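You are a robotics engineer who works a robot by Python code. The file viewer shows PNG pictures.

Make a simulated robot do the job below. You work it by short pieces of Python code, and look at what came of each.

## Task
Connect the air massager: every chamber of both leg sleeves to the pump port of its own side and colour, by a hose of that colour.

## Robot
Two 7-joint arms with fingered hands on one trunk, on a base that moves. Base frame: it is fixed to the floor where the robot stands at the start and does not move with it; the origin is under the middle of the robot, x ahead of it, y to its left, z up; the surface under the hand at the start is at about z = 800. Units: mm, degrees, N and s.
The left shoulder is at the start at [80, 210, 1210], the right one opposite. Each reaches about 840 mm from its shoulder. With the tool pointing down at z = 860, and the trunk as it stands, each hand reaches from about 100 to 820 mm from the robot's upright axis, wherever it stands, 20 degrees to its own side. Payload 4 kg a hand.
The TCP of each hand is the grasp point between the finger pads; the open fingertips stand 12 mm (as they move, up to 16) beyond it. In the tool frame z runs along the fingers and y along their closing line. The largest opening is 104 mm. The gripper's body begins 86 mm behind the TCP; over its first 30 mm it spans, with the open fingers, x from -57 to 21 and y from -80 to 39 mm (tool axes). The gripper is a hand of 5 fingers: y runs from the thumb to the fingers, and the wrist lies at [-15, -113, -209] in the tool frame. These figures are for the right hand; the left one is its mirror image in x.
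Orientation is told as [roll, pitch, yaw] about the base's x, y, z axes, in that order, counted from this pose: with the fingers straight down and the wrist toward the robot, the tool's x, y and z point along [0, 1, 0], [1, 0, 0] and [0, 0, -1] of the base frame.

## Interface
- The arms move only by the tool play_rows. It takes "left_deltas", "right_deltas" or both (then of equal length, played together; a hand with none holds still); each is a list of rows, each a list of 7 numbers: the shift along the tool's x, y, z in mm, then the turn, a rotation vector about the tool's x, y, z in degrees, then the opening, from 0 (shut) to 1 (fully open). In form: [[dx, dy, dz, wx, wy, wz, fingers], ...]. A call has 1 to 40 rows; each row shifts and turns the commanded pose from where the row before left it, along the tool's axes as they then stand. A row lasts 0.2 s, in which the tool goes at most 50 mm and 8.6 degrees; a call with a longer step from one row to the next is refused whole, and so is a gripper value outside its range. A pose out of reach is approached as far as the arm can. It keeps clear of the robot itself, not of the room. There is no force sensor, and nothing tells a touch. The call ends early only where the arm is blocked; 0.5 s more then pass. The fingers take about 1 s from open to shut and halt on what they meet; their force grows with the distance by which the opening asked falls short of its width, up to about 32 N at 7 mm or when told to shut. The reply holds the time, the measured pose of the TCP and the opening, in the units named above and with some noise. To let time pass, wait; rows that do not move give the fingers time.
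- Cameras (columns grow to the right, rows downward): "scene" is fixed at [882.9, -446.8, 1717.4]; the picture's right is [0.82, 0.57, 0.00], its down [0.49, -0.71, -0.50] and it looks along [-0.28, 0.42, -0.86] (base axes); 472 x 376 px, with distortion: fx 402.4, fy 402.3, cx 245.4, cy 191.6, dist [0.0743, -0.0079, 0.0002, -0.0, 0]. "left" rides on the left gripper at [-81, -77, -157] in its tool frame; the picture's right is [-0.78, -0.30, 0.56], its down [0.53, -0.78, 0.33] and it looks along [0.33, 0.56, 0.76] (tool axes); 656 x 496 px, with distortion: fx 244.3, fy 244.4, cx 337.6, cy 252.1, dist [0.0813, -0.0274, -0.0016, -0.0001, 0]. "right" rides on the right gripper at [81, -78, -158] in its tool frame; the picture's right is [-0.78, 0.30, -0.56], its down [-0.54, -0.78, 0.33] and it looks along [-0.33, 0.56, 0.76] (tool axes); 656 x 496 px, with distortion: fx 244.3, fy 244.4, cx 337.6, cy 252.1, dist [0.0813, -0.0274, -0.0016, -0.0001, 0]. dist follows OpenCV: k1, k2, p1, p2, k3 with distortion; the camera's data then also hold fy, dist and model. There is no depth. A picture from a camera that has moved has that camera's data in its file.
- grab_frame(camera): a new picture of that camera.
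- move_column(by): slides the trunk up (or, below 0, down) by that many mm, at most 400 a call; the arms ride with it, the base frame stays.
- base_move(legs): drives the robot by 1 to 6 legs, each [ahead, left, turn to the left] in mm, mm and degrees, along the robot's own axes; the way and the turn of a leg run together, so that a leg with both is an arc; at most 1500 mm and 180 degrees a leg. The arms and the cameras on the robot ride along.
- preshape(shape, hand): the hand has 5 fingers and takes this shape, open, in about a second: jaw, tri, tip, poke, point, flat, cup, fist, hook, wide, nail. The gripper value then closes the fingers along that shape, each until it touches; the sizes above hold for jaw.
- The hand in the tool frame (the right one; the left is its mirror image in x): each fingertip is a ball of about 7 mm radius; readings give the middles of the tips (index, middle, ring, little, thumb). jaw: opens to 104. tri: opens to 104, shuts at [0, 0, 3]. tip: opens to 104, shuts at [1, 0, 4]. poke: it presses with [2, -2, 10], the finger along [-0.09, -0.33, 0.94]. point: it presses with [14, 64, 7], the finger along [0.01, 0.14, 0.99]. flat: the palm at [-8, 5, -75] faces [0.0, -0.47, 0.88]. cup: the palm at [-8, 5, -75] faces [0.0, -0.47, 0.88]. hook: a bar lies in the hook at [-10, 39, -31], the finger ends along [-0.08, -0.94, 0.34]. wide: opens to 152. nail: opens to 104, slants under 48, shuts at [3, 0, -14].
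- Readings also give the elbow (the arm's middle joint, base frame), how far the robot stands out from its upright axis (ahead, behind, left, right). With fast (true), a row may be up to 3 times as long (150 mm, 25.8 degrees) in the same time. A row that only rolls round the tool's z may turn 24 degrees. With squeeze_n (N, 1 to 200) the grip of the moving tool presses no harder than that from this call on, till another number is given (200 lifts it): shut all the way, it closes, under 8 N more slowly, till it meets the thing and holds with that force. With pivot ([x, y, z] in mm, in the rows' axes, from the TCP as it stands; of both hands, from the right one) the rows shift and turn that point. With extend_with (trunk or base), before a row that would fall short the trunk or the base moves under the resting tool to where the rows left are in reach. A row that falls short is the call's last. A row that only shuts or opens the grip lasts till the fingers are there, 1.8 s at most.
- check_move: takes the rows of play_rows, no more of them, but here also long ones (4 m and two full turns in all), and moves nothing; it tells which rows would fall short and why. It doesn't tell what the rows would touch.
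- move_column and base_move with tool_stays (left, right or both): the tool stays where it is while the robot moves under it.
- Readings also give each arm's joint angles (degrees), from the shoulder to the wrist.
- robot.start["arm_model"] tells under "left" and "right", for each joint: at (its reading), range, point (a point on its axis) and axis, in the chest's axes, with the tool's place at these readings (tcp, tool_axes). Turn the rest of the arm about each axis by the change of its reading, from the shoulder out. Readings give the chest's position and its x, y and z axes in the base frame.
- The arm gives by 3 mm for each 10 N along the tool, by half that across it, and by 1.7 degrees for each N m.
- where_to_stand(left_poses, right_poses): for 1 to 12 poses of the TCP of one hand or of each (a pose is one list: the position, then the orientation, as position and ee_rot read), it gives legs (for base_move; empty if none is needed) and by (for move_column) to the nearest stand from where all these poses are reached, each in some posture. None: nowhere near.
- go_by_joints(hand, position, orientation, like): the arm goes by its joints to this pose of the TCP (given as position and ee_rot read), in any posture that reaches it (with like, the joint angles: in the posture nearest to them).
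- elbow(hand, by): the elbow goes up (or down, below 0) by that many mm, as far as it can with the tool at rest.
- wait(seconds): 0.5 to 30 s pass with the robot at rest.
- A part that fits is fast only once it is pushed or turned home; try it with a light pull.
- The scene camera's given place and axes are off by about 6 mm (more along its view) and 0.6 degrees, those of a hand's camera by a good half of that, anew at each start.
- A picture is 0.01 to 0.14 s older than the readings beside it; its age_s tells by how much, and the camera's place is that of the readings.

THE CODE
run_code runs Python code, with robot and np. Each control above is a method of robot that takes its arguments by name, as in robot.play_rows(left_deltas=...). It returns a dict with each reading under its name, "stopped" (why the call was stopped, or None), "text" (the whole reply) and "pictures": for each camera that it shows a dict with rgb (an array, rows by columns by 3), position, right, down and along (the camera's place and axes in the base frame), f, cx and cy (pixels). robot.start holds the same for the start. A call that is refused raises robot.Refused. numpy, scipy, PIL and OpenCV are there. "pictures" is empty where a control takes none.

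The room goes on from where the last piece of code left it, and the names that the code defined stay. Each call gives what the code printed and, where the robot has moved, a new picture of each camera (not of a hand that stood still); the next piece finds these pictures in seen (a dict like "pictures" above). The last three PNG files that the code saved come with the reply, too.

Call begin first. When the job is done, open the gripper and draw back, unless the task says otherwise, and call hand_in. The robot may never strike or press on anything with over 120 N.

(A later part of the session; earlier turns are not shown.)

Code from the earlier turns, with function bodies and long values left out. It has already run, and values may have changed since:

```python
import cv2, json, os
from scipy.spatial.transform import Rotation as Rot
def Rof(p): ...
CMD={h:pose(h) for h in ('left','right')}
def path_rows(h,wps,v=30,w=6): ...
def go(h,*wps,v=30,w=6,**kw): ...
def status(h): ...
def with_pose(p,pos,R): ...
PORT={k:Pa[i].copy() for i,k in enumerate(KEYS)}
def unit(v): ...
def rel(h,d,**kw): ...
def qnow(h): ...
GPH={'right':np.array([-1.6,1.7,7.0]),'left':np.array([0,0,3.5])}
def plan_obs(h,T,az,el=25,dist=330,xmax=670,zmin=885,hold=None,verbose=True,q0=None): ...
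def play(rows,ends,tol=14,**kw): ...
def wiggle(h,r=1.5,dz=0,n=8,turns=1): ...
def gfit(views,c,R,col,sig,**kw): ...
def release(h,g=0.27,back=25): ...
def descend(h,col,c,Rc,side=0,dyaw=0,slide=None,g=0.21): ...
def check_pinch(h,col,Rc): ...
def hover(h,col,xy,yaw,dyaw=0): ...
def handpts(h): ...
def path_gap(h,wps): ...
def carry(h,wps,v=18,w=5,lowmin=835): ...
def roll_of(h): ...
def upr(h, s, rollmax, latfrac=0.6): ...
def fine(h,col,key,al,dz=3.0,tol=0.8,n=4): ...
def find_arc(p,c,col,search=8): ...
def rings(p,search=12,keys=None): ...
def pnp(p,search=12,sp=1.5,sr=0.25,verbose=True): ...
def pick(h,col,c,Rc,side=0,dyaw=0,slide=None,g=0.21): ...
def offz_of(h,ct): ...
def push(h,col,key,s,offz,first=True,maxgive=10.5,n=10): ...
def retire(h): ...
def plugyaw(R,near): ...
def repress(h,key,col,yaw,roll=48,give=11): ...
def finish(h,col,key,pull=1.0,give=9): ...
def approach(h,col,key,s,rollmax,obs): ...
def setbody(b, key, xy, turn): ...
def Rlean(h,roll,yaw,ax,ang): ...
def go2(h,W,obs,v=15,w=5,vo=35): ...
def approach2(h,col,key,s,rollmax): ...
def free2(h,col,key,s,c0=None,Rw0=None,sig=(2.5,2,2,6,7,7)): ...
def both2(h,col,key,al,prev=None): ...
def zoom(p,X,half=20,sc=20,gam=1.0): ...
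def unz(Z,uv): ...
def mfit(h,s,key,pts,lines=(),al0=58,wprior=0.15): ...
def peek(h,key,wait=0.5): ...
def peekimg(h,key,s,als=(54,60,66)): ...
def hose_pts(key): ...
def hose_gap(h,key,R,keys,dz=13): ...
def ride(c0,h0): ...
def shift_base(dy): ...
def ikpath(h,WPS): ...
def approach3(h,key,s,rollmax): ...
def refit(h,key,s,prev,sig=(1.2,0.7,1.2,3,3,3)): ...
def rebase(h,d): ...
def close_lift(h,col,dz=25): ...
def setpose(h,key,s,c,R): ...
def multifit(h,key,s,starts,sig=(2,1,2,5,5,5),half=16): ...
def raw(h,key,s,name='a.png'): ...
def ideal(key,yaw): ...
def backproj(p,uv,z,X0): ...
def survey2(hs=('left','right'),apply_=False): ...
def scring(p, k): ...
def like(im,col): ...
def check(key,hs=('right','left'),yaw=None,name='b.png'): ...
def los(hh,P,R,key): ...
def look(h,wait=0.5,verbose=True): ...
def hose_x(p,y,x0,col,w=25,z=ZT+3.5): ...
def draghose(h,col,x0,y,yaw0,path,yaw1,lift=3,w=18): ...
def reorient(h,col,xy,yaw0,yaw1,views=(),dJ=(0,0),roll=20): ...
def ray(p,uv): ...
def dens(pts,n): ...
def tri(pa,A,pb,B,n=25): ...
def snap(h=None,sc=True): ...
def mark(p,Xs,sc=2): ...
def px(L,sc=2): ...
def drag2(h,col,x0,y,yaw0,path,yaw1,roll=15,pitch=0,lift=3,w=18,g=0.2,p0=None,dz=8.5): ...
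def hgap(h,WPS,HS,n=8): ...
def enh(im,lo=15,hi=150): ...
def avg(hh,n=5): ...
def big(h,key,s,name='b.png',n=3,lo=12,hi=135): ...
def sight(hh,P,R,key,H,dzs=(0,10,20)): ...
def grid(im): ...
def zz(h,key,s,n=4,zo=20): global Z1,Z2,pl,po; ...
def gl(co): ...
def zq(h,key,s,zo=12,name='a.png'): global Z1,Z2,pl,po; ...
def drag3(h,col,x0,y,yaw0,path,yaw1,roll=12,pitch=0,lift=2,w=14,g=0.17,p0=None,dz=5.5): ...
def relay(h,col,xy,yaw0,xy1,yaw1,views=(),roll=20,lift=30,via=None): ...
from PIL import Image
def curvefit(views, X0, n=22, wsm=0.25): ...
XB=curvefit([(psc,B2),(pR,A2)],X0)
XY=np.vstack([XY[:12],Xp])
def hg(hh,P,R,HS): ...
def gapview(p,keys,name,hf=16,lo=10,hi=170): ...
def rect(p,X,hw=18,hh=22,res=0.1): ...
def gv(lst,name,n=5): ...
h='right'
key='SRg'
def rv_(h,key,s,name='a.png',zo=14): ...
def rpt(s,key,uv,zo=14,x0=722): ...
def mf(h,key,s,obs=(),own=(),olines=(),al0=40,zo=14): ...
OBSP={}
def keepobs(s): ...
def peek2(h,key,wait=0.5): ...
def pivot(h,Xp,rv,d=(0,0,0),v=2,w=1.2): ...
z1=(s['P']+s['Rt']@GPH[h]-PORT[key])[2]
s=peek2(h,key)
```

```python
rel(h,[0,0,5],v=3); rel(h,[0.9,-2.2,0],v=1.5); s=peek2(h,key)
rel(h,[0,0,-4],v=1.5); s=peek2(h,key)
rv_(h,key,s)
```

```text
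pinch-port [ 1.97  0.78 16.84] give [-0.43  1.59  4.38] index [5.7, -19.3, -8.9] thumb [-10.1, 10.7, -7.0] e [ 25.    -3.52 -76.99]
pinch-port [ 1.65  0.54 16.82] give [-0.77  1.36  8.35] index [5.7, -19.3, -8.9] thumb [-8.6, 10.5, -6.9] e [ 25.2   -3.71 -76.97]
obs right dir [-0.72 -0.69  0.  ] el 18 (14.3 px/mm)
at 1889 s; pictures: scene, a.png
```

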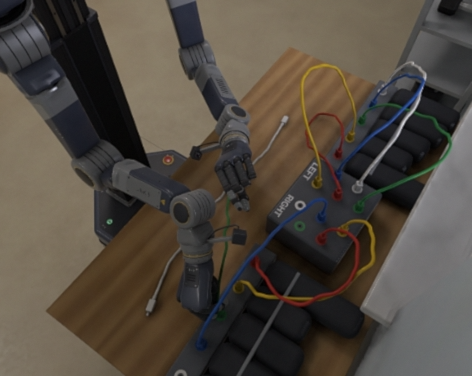

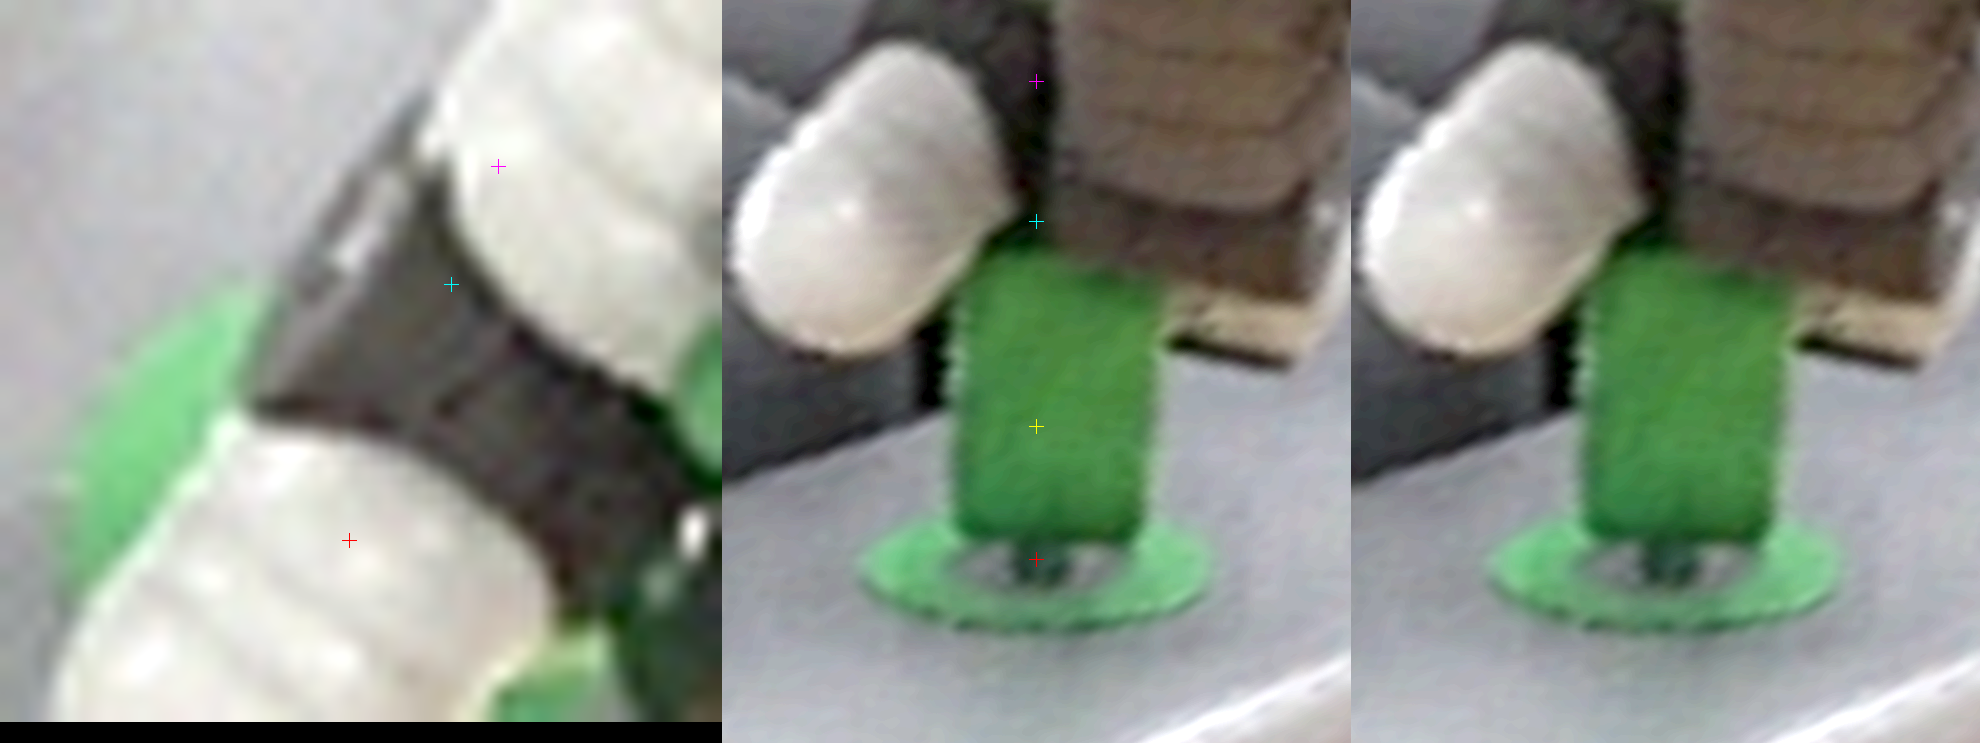

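```python
rel(h,[0.4,0.3,-2.5],v=1.5); s=peek2(h,key); z1=(s['P']+s['Rt']@GPH[h]-PORT[key])[2]
if z1>15: rel(h,[0,0,-2],v=1.5); s=peek2(h,key)
rv_(h,key,s)
```

```text
pinch-port [ 1.54  0.95 16.91] give [-1.29  1.5  10.93] index [5.7, -19.3, -8.9] thumb [-8.6, 10.5, -6.9] e [ 25.19  -3.87 -77.05]
!! far from the aim right [-1.31  3.59 14.15] [-0.07 -0.52  0.68]
pinch-port [ 1.4   1.4  17.17] give [-1.44  1.93 13.2 ] index [5.7, -19.3, -8.9] thumb [-8.6, 10.5, -6.9] e [ 25.33  -3.78 -77.04]
obs right dir [-0.72 -0.69  0.  ] el 18 (14.3 px/mm)
at 1891 s; pictures: scene, a.png
```

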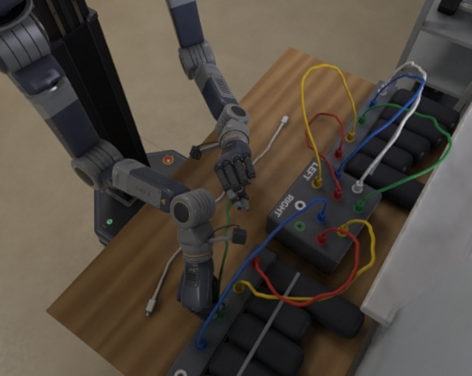

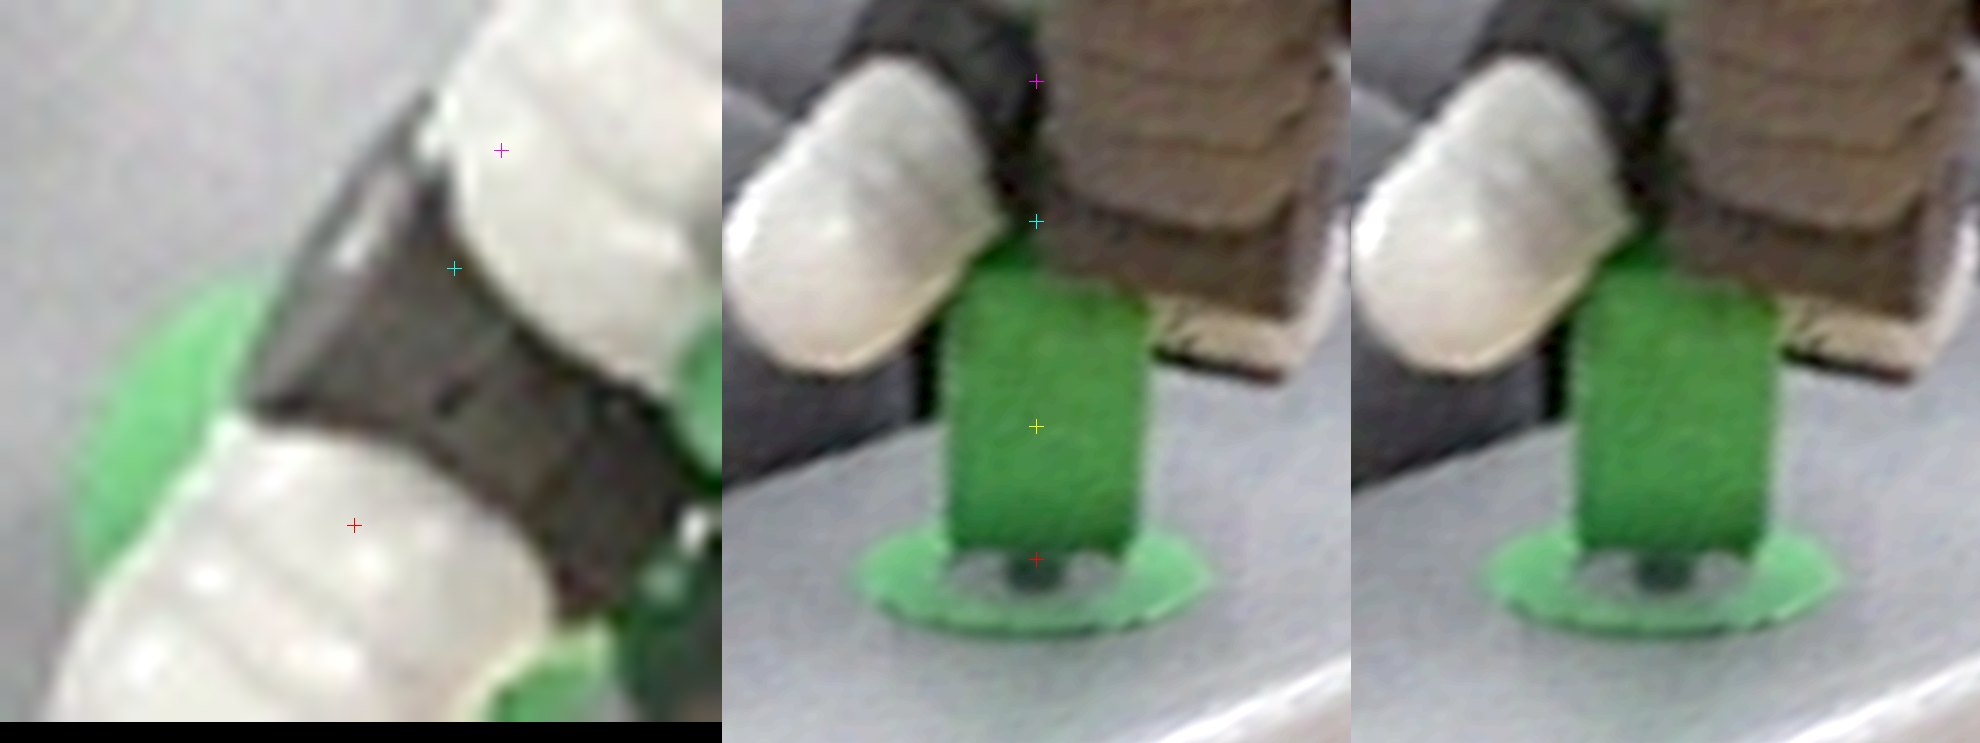

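```python
rel(h,[-0.7,1.0,10.5],v=3); s=peek2(h,key)
pivot(h,PORT[key]+[0,0,-3],4.0*np.array([0.72,0.69,0]),d=(0.3,-0.3,0)); s=peek2(h,key); rv_(h,key,s,'b.png')
rel(h,[0,0,-5],v=1.5); s=peek2(h,key)
rv_(h,key,s)
```

```text
pinch-port [ 1.97  1.25 18.31] give [-0.1   0.76  3.86] index [5.7, -19.3, -8.9] thumb [-8.6, 10.5, -6.9] e [ 24.79  -3.51 -76.92]
pinch-port [ 2.57 -0.21 18.21] give [-0.67  0.55  3.86] index [5.7, -19.3, -8.9] thumb [-8.6, 10.5, -6.9] e [ 22.79  -0.71 -76.67]
obs right dir [-0.72 -0.69  0.  ] el 18 (14.3 px/mm)
pinch-port [ 2.91 -0.29 16.33] give [-0.33  0.43  6.99] index [5.7, -19.3, -8.9] thumb [-9.6, 10.7, -7.1] e [ 22.85  -0.4  -76.68]
obs right dir [-0.72 -0.69  0.  ] el 18 (14.3 px/mm)
at 1896 s; pictures: scene, right, b.png, a.png
```

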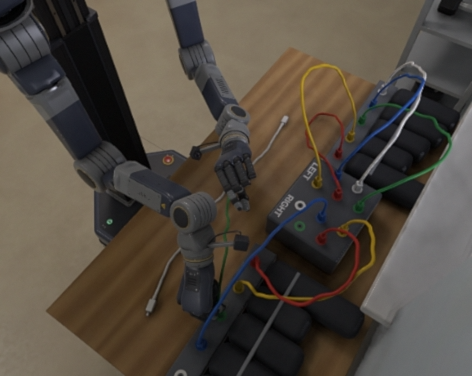

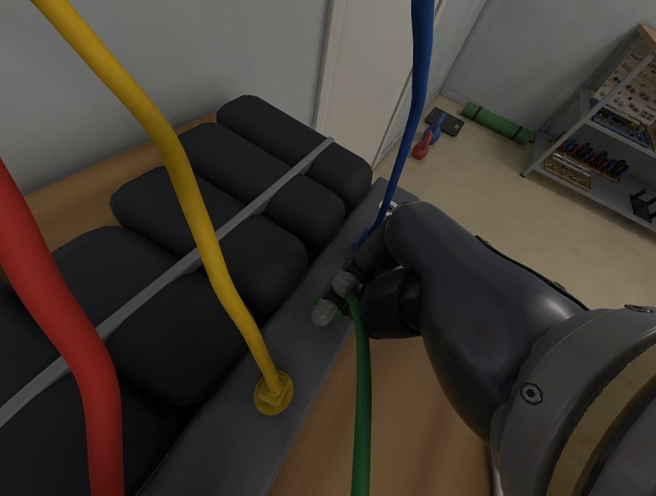

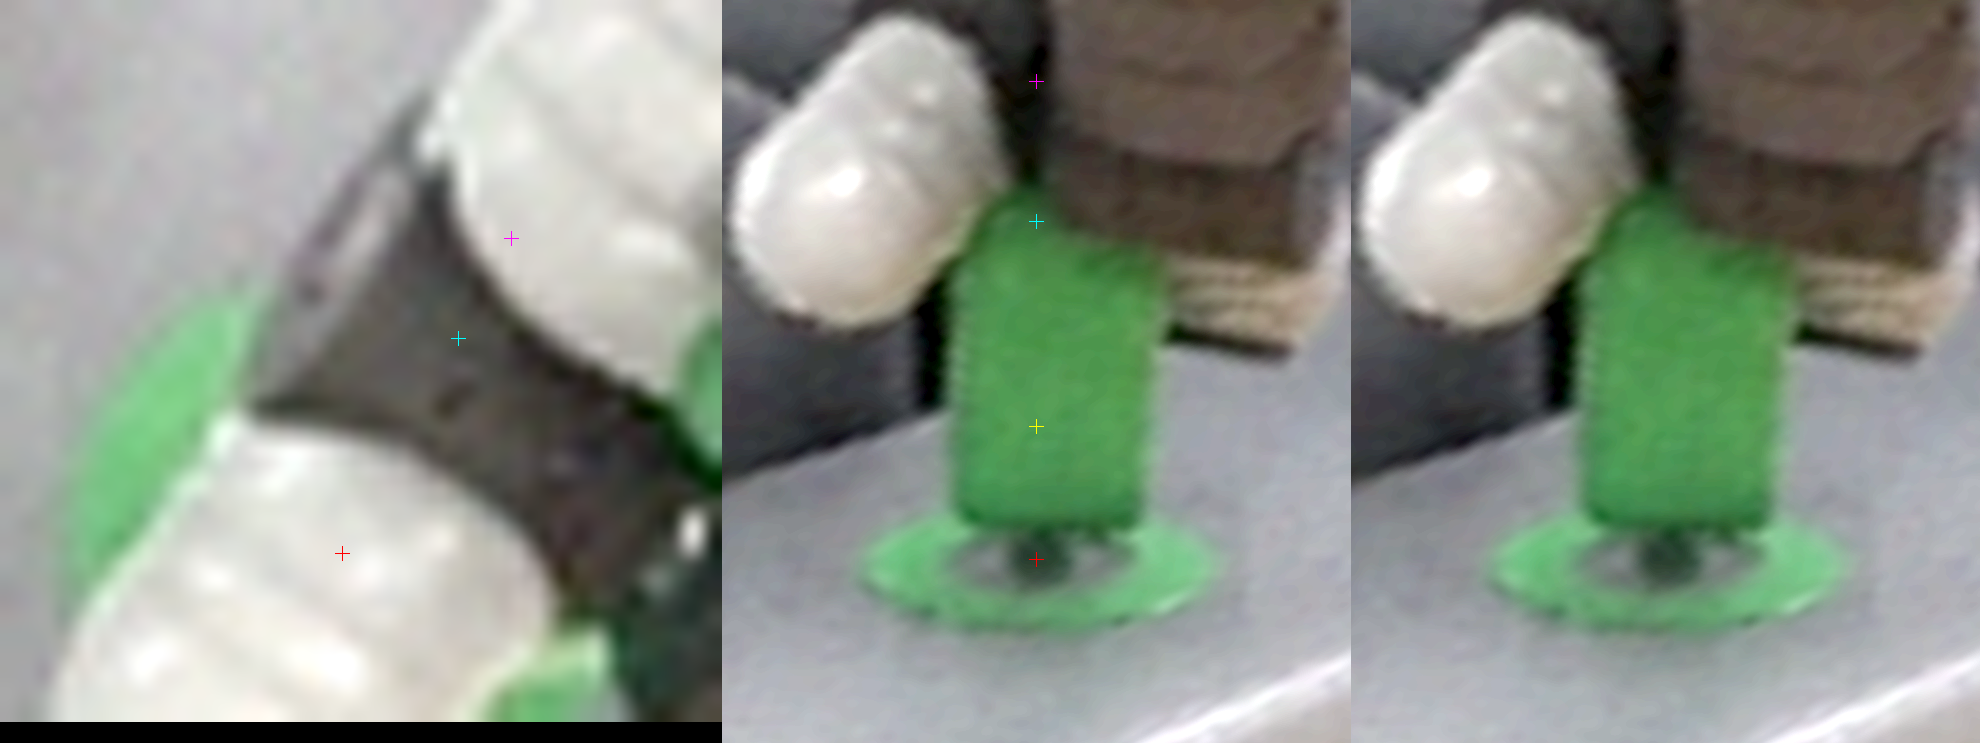

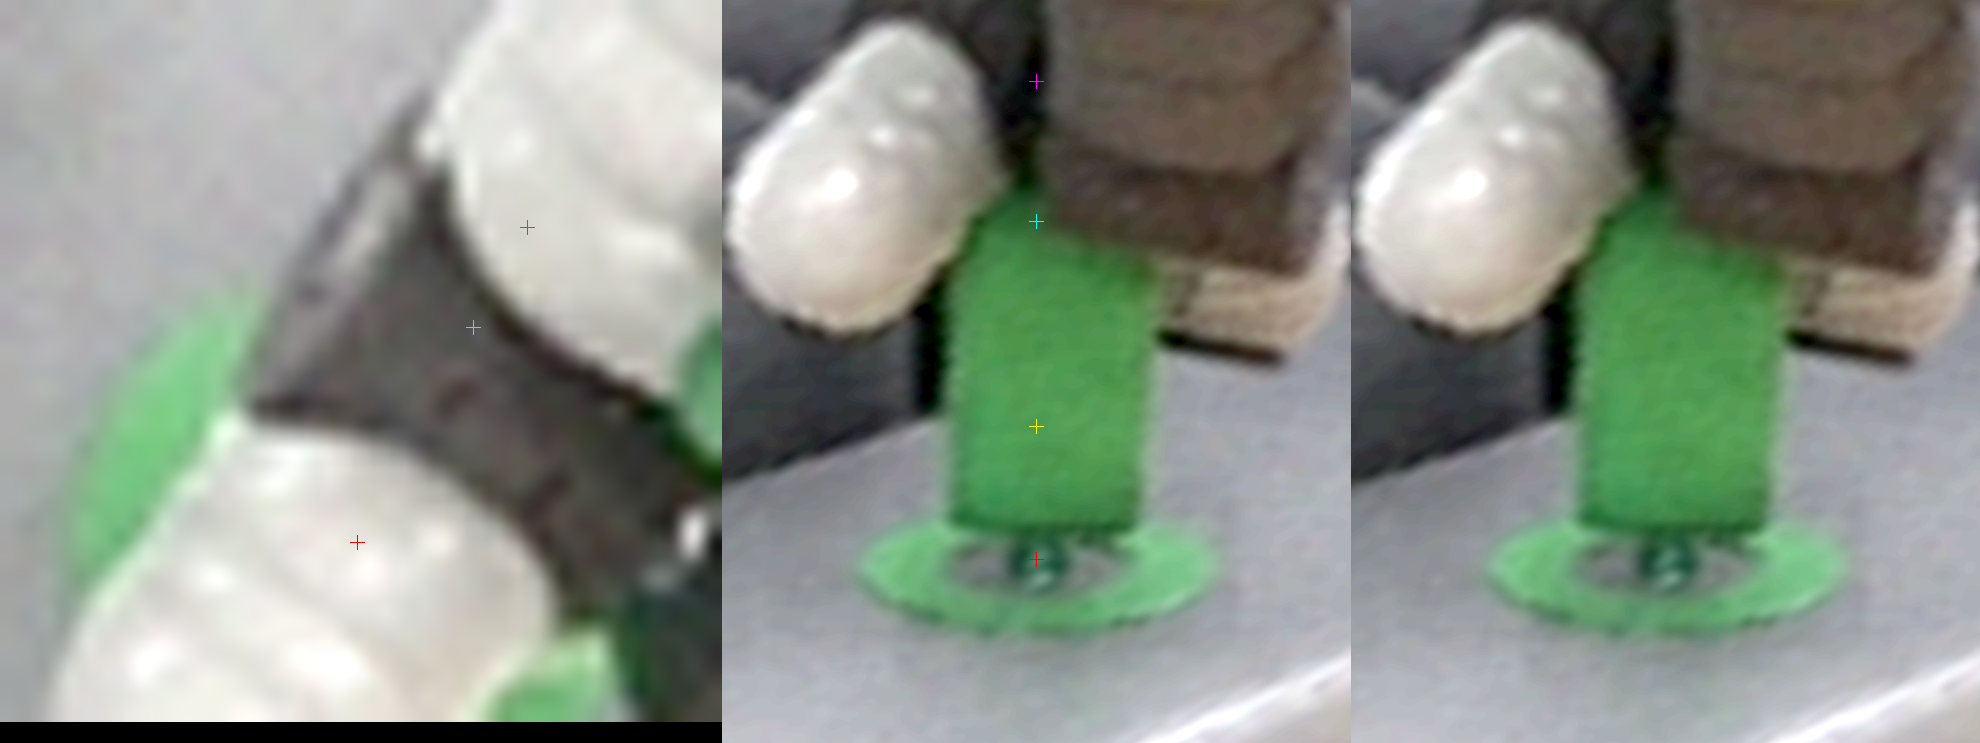

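```python
rel(h,[0.2,0.2,-2.5],v=1.5); s=peek2(h,key); z1=(s['P']+s['Rt']@GPH[h]-PORT[key])[2]
if z1>14.5: rel(h,[0,0,-2],v=1.5); s=peek2(h,key)
rv_(h,key,s)
```

```text
pinch-port [ 2.74  0.12 16.02] give [-0.71  0.65  9.17] index [5.7, -19.3, -8.9] thumb [-9.0, 10.5, -6.5] e [ 22.95  -0.47 -76.69]
pinch-port [ 2.6   0.14 17.74] give [-0.87  0.67 12.88] index [7.6, -20.5, -8.9] thumb [-9.0, 10.5, -6.5] e [ 23.13  -0.57 -76.66]
obs right dir [-0.72 -0.69  0.  ] el 18 (14.3 px/mm)
at 1898 s; pictures: scene, a.png
```

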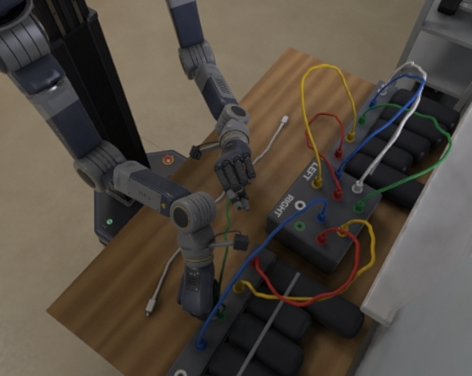

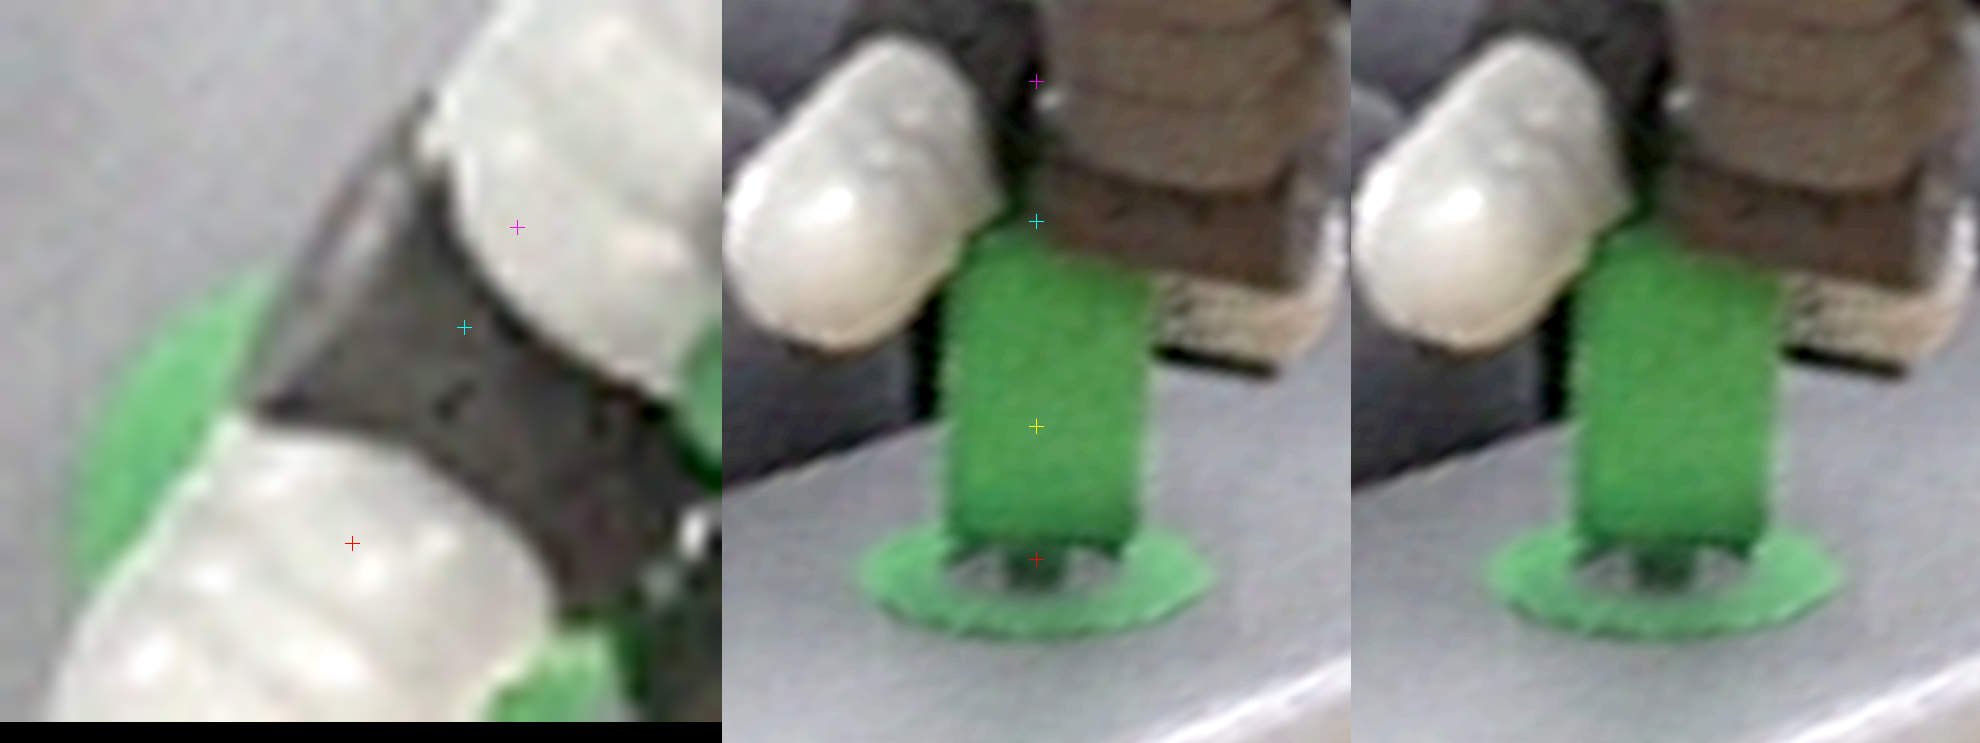

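```python
rel(h,[0,0,1.5],v=2); wiggle(h,2.0,n=10); s=peek2(h,key)
rv_(h,key,s)
im,el=rect(s['po'],PORT[key]+[-20,0,30],80,60,0.15); Image.fromarray(np.hstack([im,cv2.resize(zoom(s['p'],s['P'],80,5)[0],(800,800))])).save('b.png')
```

```text
pinch-port [ 2.39 -0.13 17.09] give [-1.06  0.39 10.74] index [6.2, -21.2, -9.6] thumb [-9.0, 10.5, -6.5] e [ 22.98  -0.45 -76.67]
obs right dir [-0.72 -0.69  0.  ] el 18 (14.3 px/mm)
at 1902 s; pictures: scene, a.png, b.png
```

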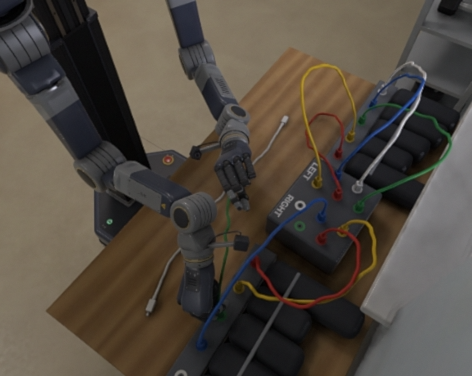

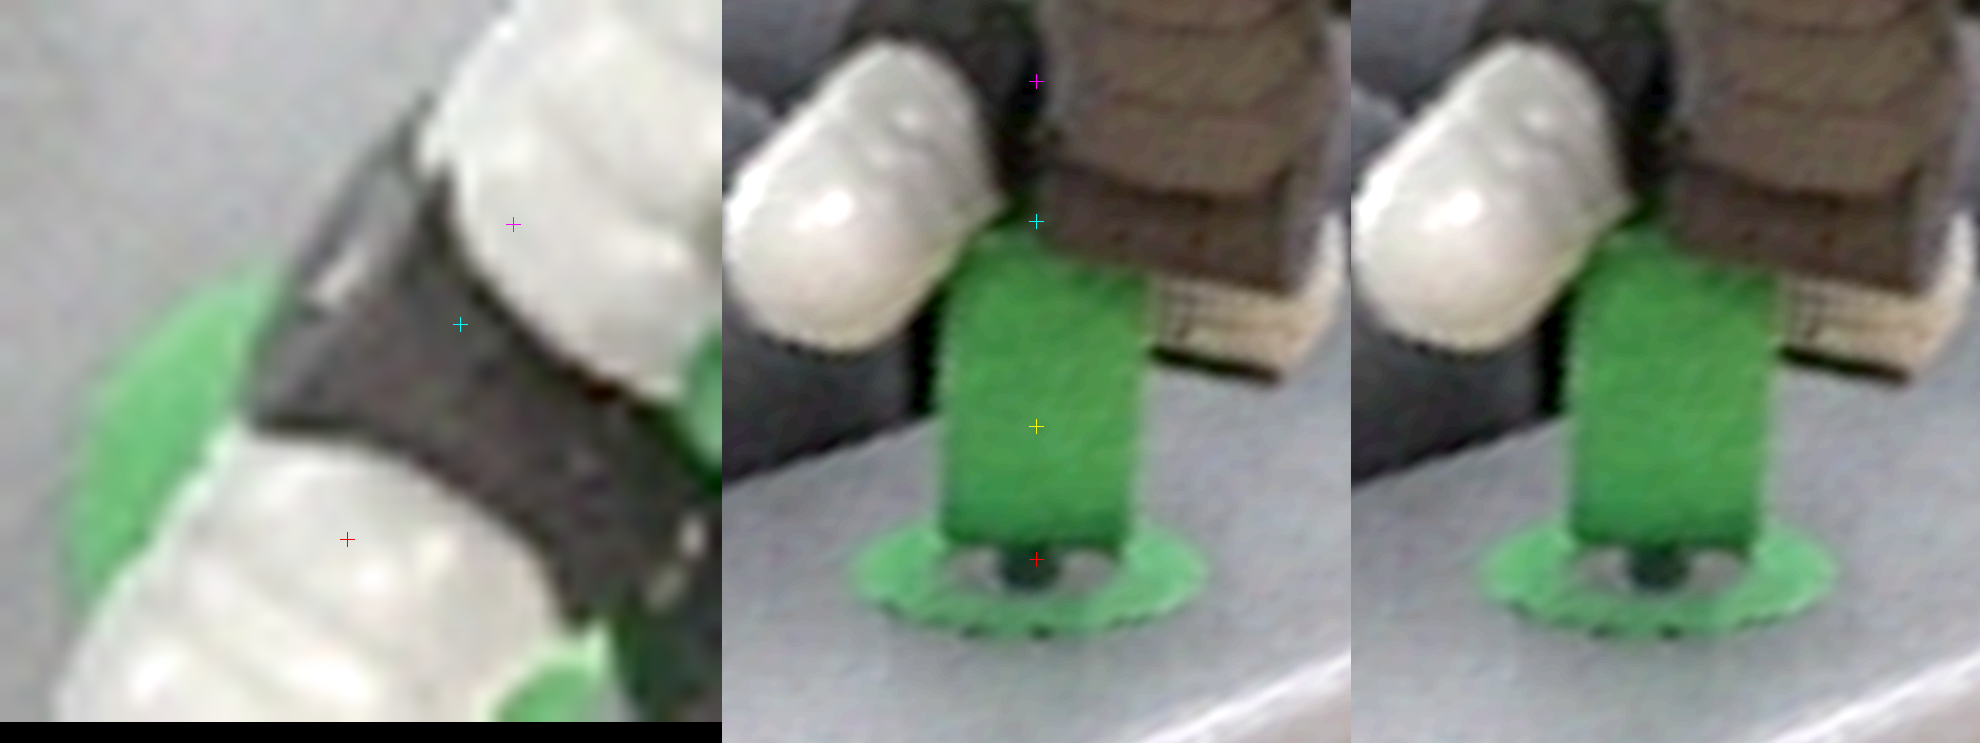

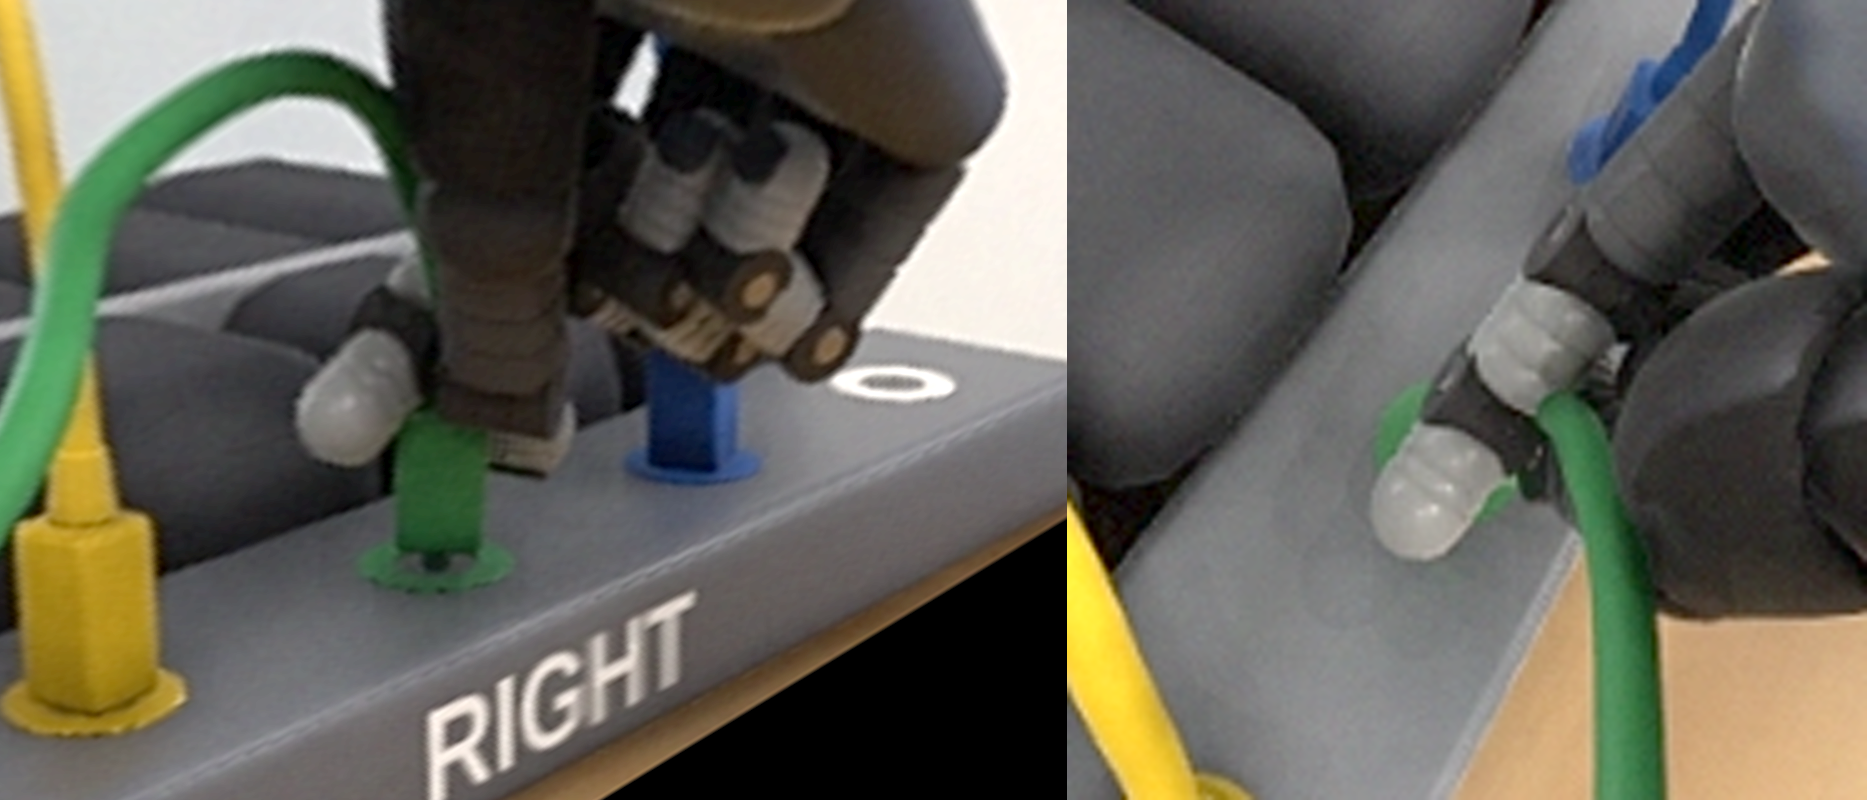

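```python
rel(h,[-0.6,0.3,7.5],v=3); s=peek2(h,key); sA=s
XH=np.array([[716,-285,870],[700,-255,893],[665,-190,890],[620,-110,870],[570,-30,840],[500,70,808]])
XS=np.array([[715,-151,850],[725,-160,900],[760,-185,960],[800,-200,1020]])
for az in (100,106,112):
  for q0 in (qnow('left'),[18,34,-53,85,77,-49,-105]):
    Po2,Ro2=plan_obs('left',PORT[key]+[0,0,15],az,17,340,700,925,q0=q0); print(hg('left',Po2,Ro2,[XH,XY,XB,XS]),sight('left',Po2,Ro2,key,XH))
```

```text
pinch-port [ 2.37 -0.13 17.83] give [-0.42  0.09  3.99] index [6.2, -21.2, -9.6] thumb [-9.0, 10.5, -6.5] e [ 22.56  -0.29 -76.73]
obs left [ 678.  -89. 1046.] [  88.  -15. -145.] q [  -5.   42.  -15.   57.  106.  -73. -161.] cost 3.8 dist 396 az 104 el 16 gap 59 low 925
[138, -9, 73, 135] [38.6, 31.4, 22.2]
obs left [676. -93. 983.] [  77.    5. -145.] q [   4.   47.  -38.   58.   99.  -67. -161.] cost 5.2 dist 412 az 101 el 15 gap 58 low 924
[99, -33, 100, 99] [40.9, 31.8, 22.5]
obs left [ 679.  -91. 1054.] [  92.  -13. -131.] q [  -7.   32.  -15.   72.  101.  -54. -161.] cost 2.7 dist 385 az 109 el 17 gap 59 low 925
[115, 10, 72, 141] [25.0, 23.2, 21.2]
obs left [ 683. -112.  944.] [  48.  -29. -122.] q [  -0.   47.  -38.   52.  103.  -57. -123.] cost 3.4 dist 391 az 111 el 16 gap 59 low 924
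[67, -15, 85, 62] [21.6, 20.0, 18.3]
obs left [ 679.  -92. 1057.] [  93.  -14. -124.] q [  -4.   29.  -23.   77.  101.  -42. -161.] cost 1.9 dist 379 az 112 el 17 gap 60 low 924
[105, 32, 72, 142] [17.4, 16.2, 14.8]
obs left [ 684. -110.  977.] [  54.  -40. -118.] q [   0.   40.  -33.   59.  110.  -50. -125.] cost 2.4 dist 385 az 115 el 16 gap 59 low 924
[96, 13, 74, 78] [10.9, 10.0, 9.2]
at 1903 s; pictures: scene
```

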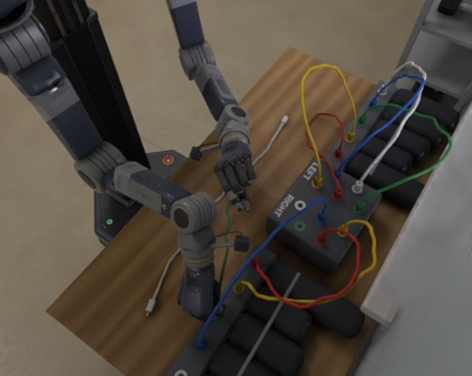

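```python
PoA,RoA=CMD['left'][0].copy(),CMD['left'][1].copy()
Po2,Ro2=plan_obs('left',PORT[key]+[0,0,15],113,17,340,695,925,q0=[-4,29,-23,77,101,-42,-150]); print(hg('left',Po2,Ro2,[XH,XY,XB,XS]))
print(hgap('left',[(Po2+Ro2@GPH['left'],Ro2)],[XH,XY,XB,XS]),path_gap('left',[(Po2,Ro2)]))
rows,end=path_rows('left',[(Po2,Ro2)],15,4); t=robot.check_move(left_deltas=rows[:40])['text']; print(t[:150])
if t.startswith('every'):
    print(go('left',(Po2,Ro2),v=15,w=4)); status('left')
    s=peek(h,key); s['po']['rgb']=avg('left',3).round().astype(np.uint8); rv_(h,key,s)
    im,el=rect(s['po'],PORT[key]+[-20,0,30],80,60,0.15); Image.fromarray(im).save('b.png')
```

```text
obs left [ 675.  -89. 1059.] [  94.  -13. -123.] q [  -5.   27.  -21.   80.   99.  -41. -161.] cost 1.8 dist 382 az 113 el 17 gap 60 low 924
[104, 41, 77, 147]
[[ 87.  41.  77. 109.]] (27, 917)
every row is in reach
left fingertips at the last pose, as now bent (base frame): [[667.0, -107.0, 1060.0], [636.0, -58.0, 1060.0], [632.0, -48.0, 107
True
left [ 675.4  -87.6 1055.2] [  93.7  -12.5 -122.6] w 25.4 q [  -3.7   26.9  -23.2   80.5   99.   -40.6 -161. ] el [302.9 253.2 932.9] err [ 0.57  1.17 -3.75] [ 0.55  0.01 -0.11]
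pinch-port [ 2.28 -0.27 17.87] give [-0.52 -0.06  4.04] index [6.2, -21.2, -9.6] thumb [-9.0, 10.5, -6.5] e [ 22.58  -0.32 -76.74]
obs right dir [-0.92 -0.39  0.  ] el 16 (14.3 px/mm)
at 1907 s; pictures: scene, left, a.png, b.png
```

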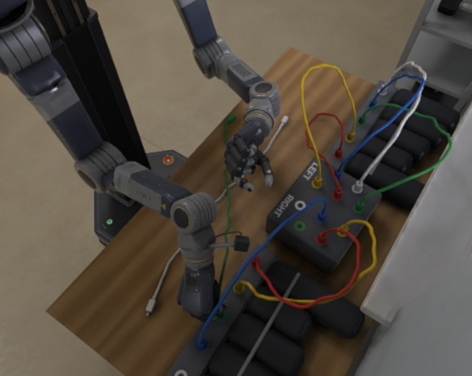

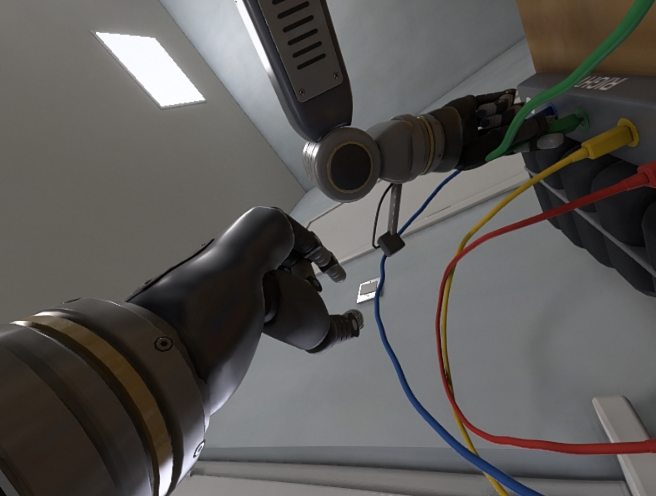

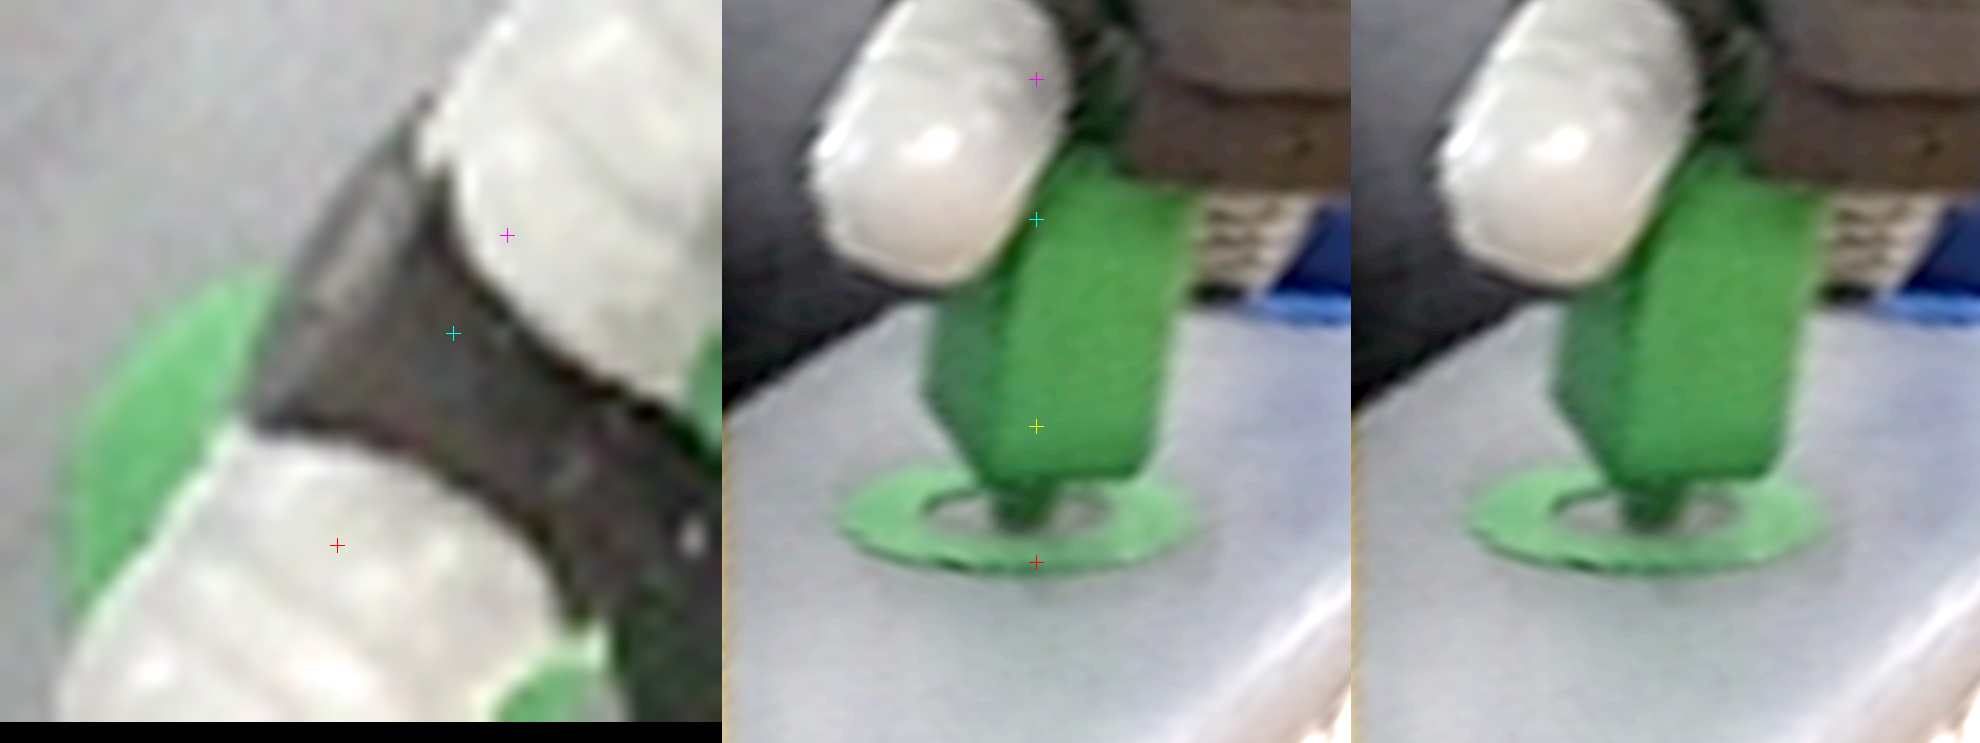

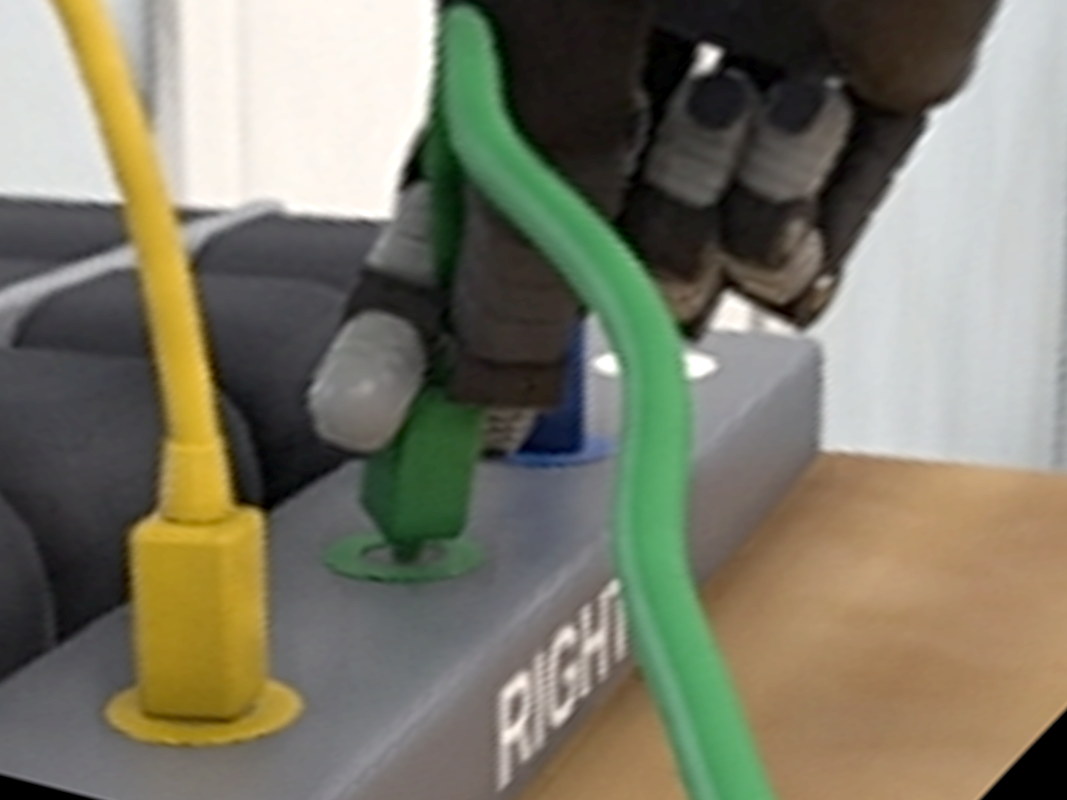

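```python
def obs_at(s,key,uv,zo=14):
    # turn the observer's pose so that the ring's centre lands at uv of the rectified view
    po=s['po']; d0=ray(po,rpt(s,key,uv,zo)).ravel(); d1=unit(PORT[key]-po['position']); dR=Rot.from_rotvec(np.cross(unit(d0),d1)).as_matrix()
    OBSP['p']=(po['position'].copy(),dR@Rof(po)); s['po']=with_pose(po,*OBSP['p'])
obs_at(s,key,(1020,520))
w_=np.array([0.79,-0.61,0])
rel(h,3*w_+[0,0,1.0],v=2); s=peek2(h,key)
rel(h,3*w_,v=2); s=peek2(h,key); rv_(h,key,s)
```

```text
pinch-port [ 2.99 -1.24 17.59] give [-2.16  0.8   2.76] index [6.2, -21.2, -9.6] thumb [-10.5, 10.6, -8.0] e [ 22.49  -0.2  -76.69]
pinch-port [ 3.47 -2.43 17.19] give [-4.04  1.44  2.36] index [6.2, -21.2, -9.6] thumb [-10.5, 10.6, -7.1] e [ 22.38  -0.17 -76.7 ]
obs right dir [-0.92 -0.39  0.  ] el 16 (14.3 px/mm)
at 1909 s; pictures: scene, right, a.png
```

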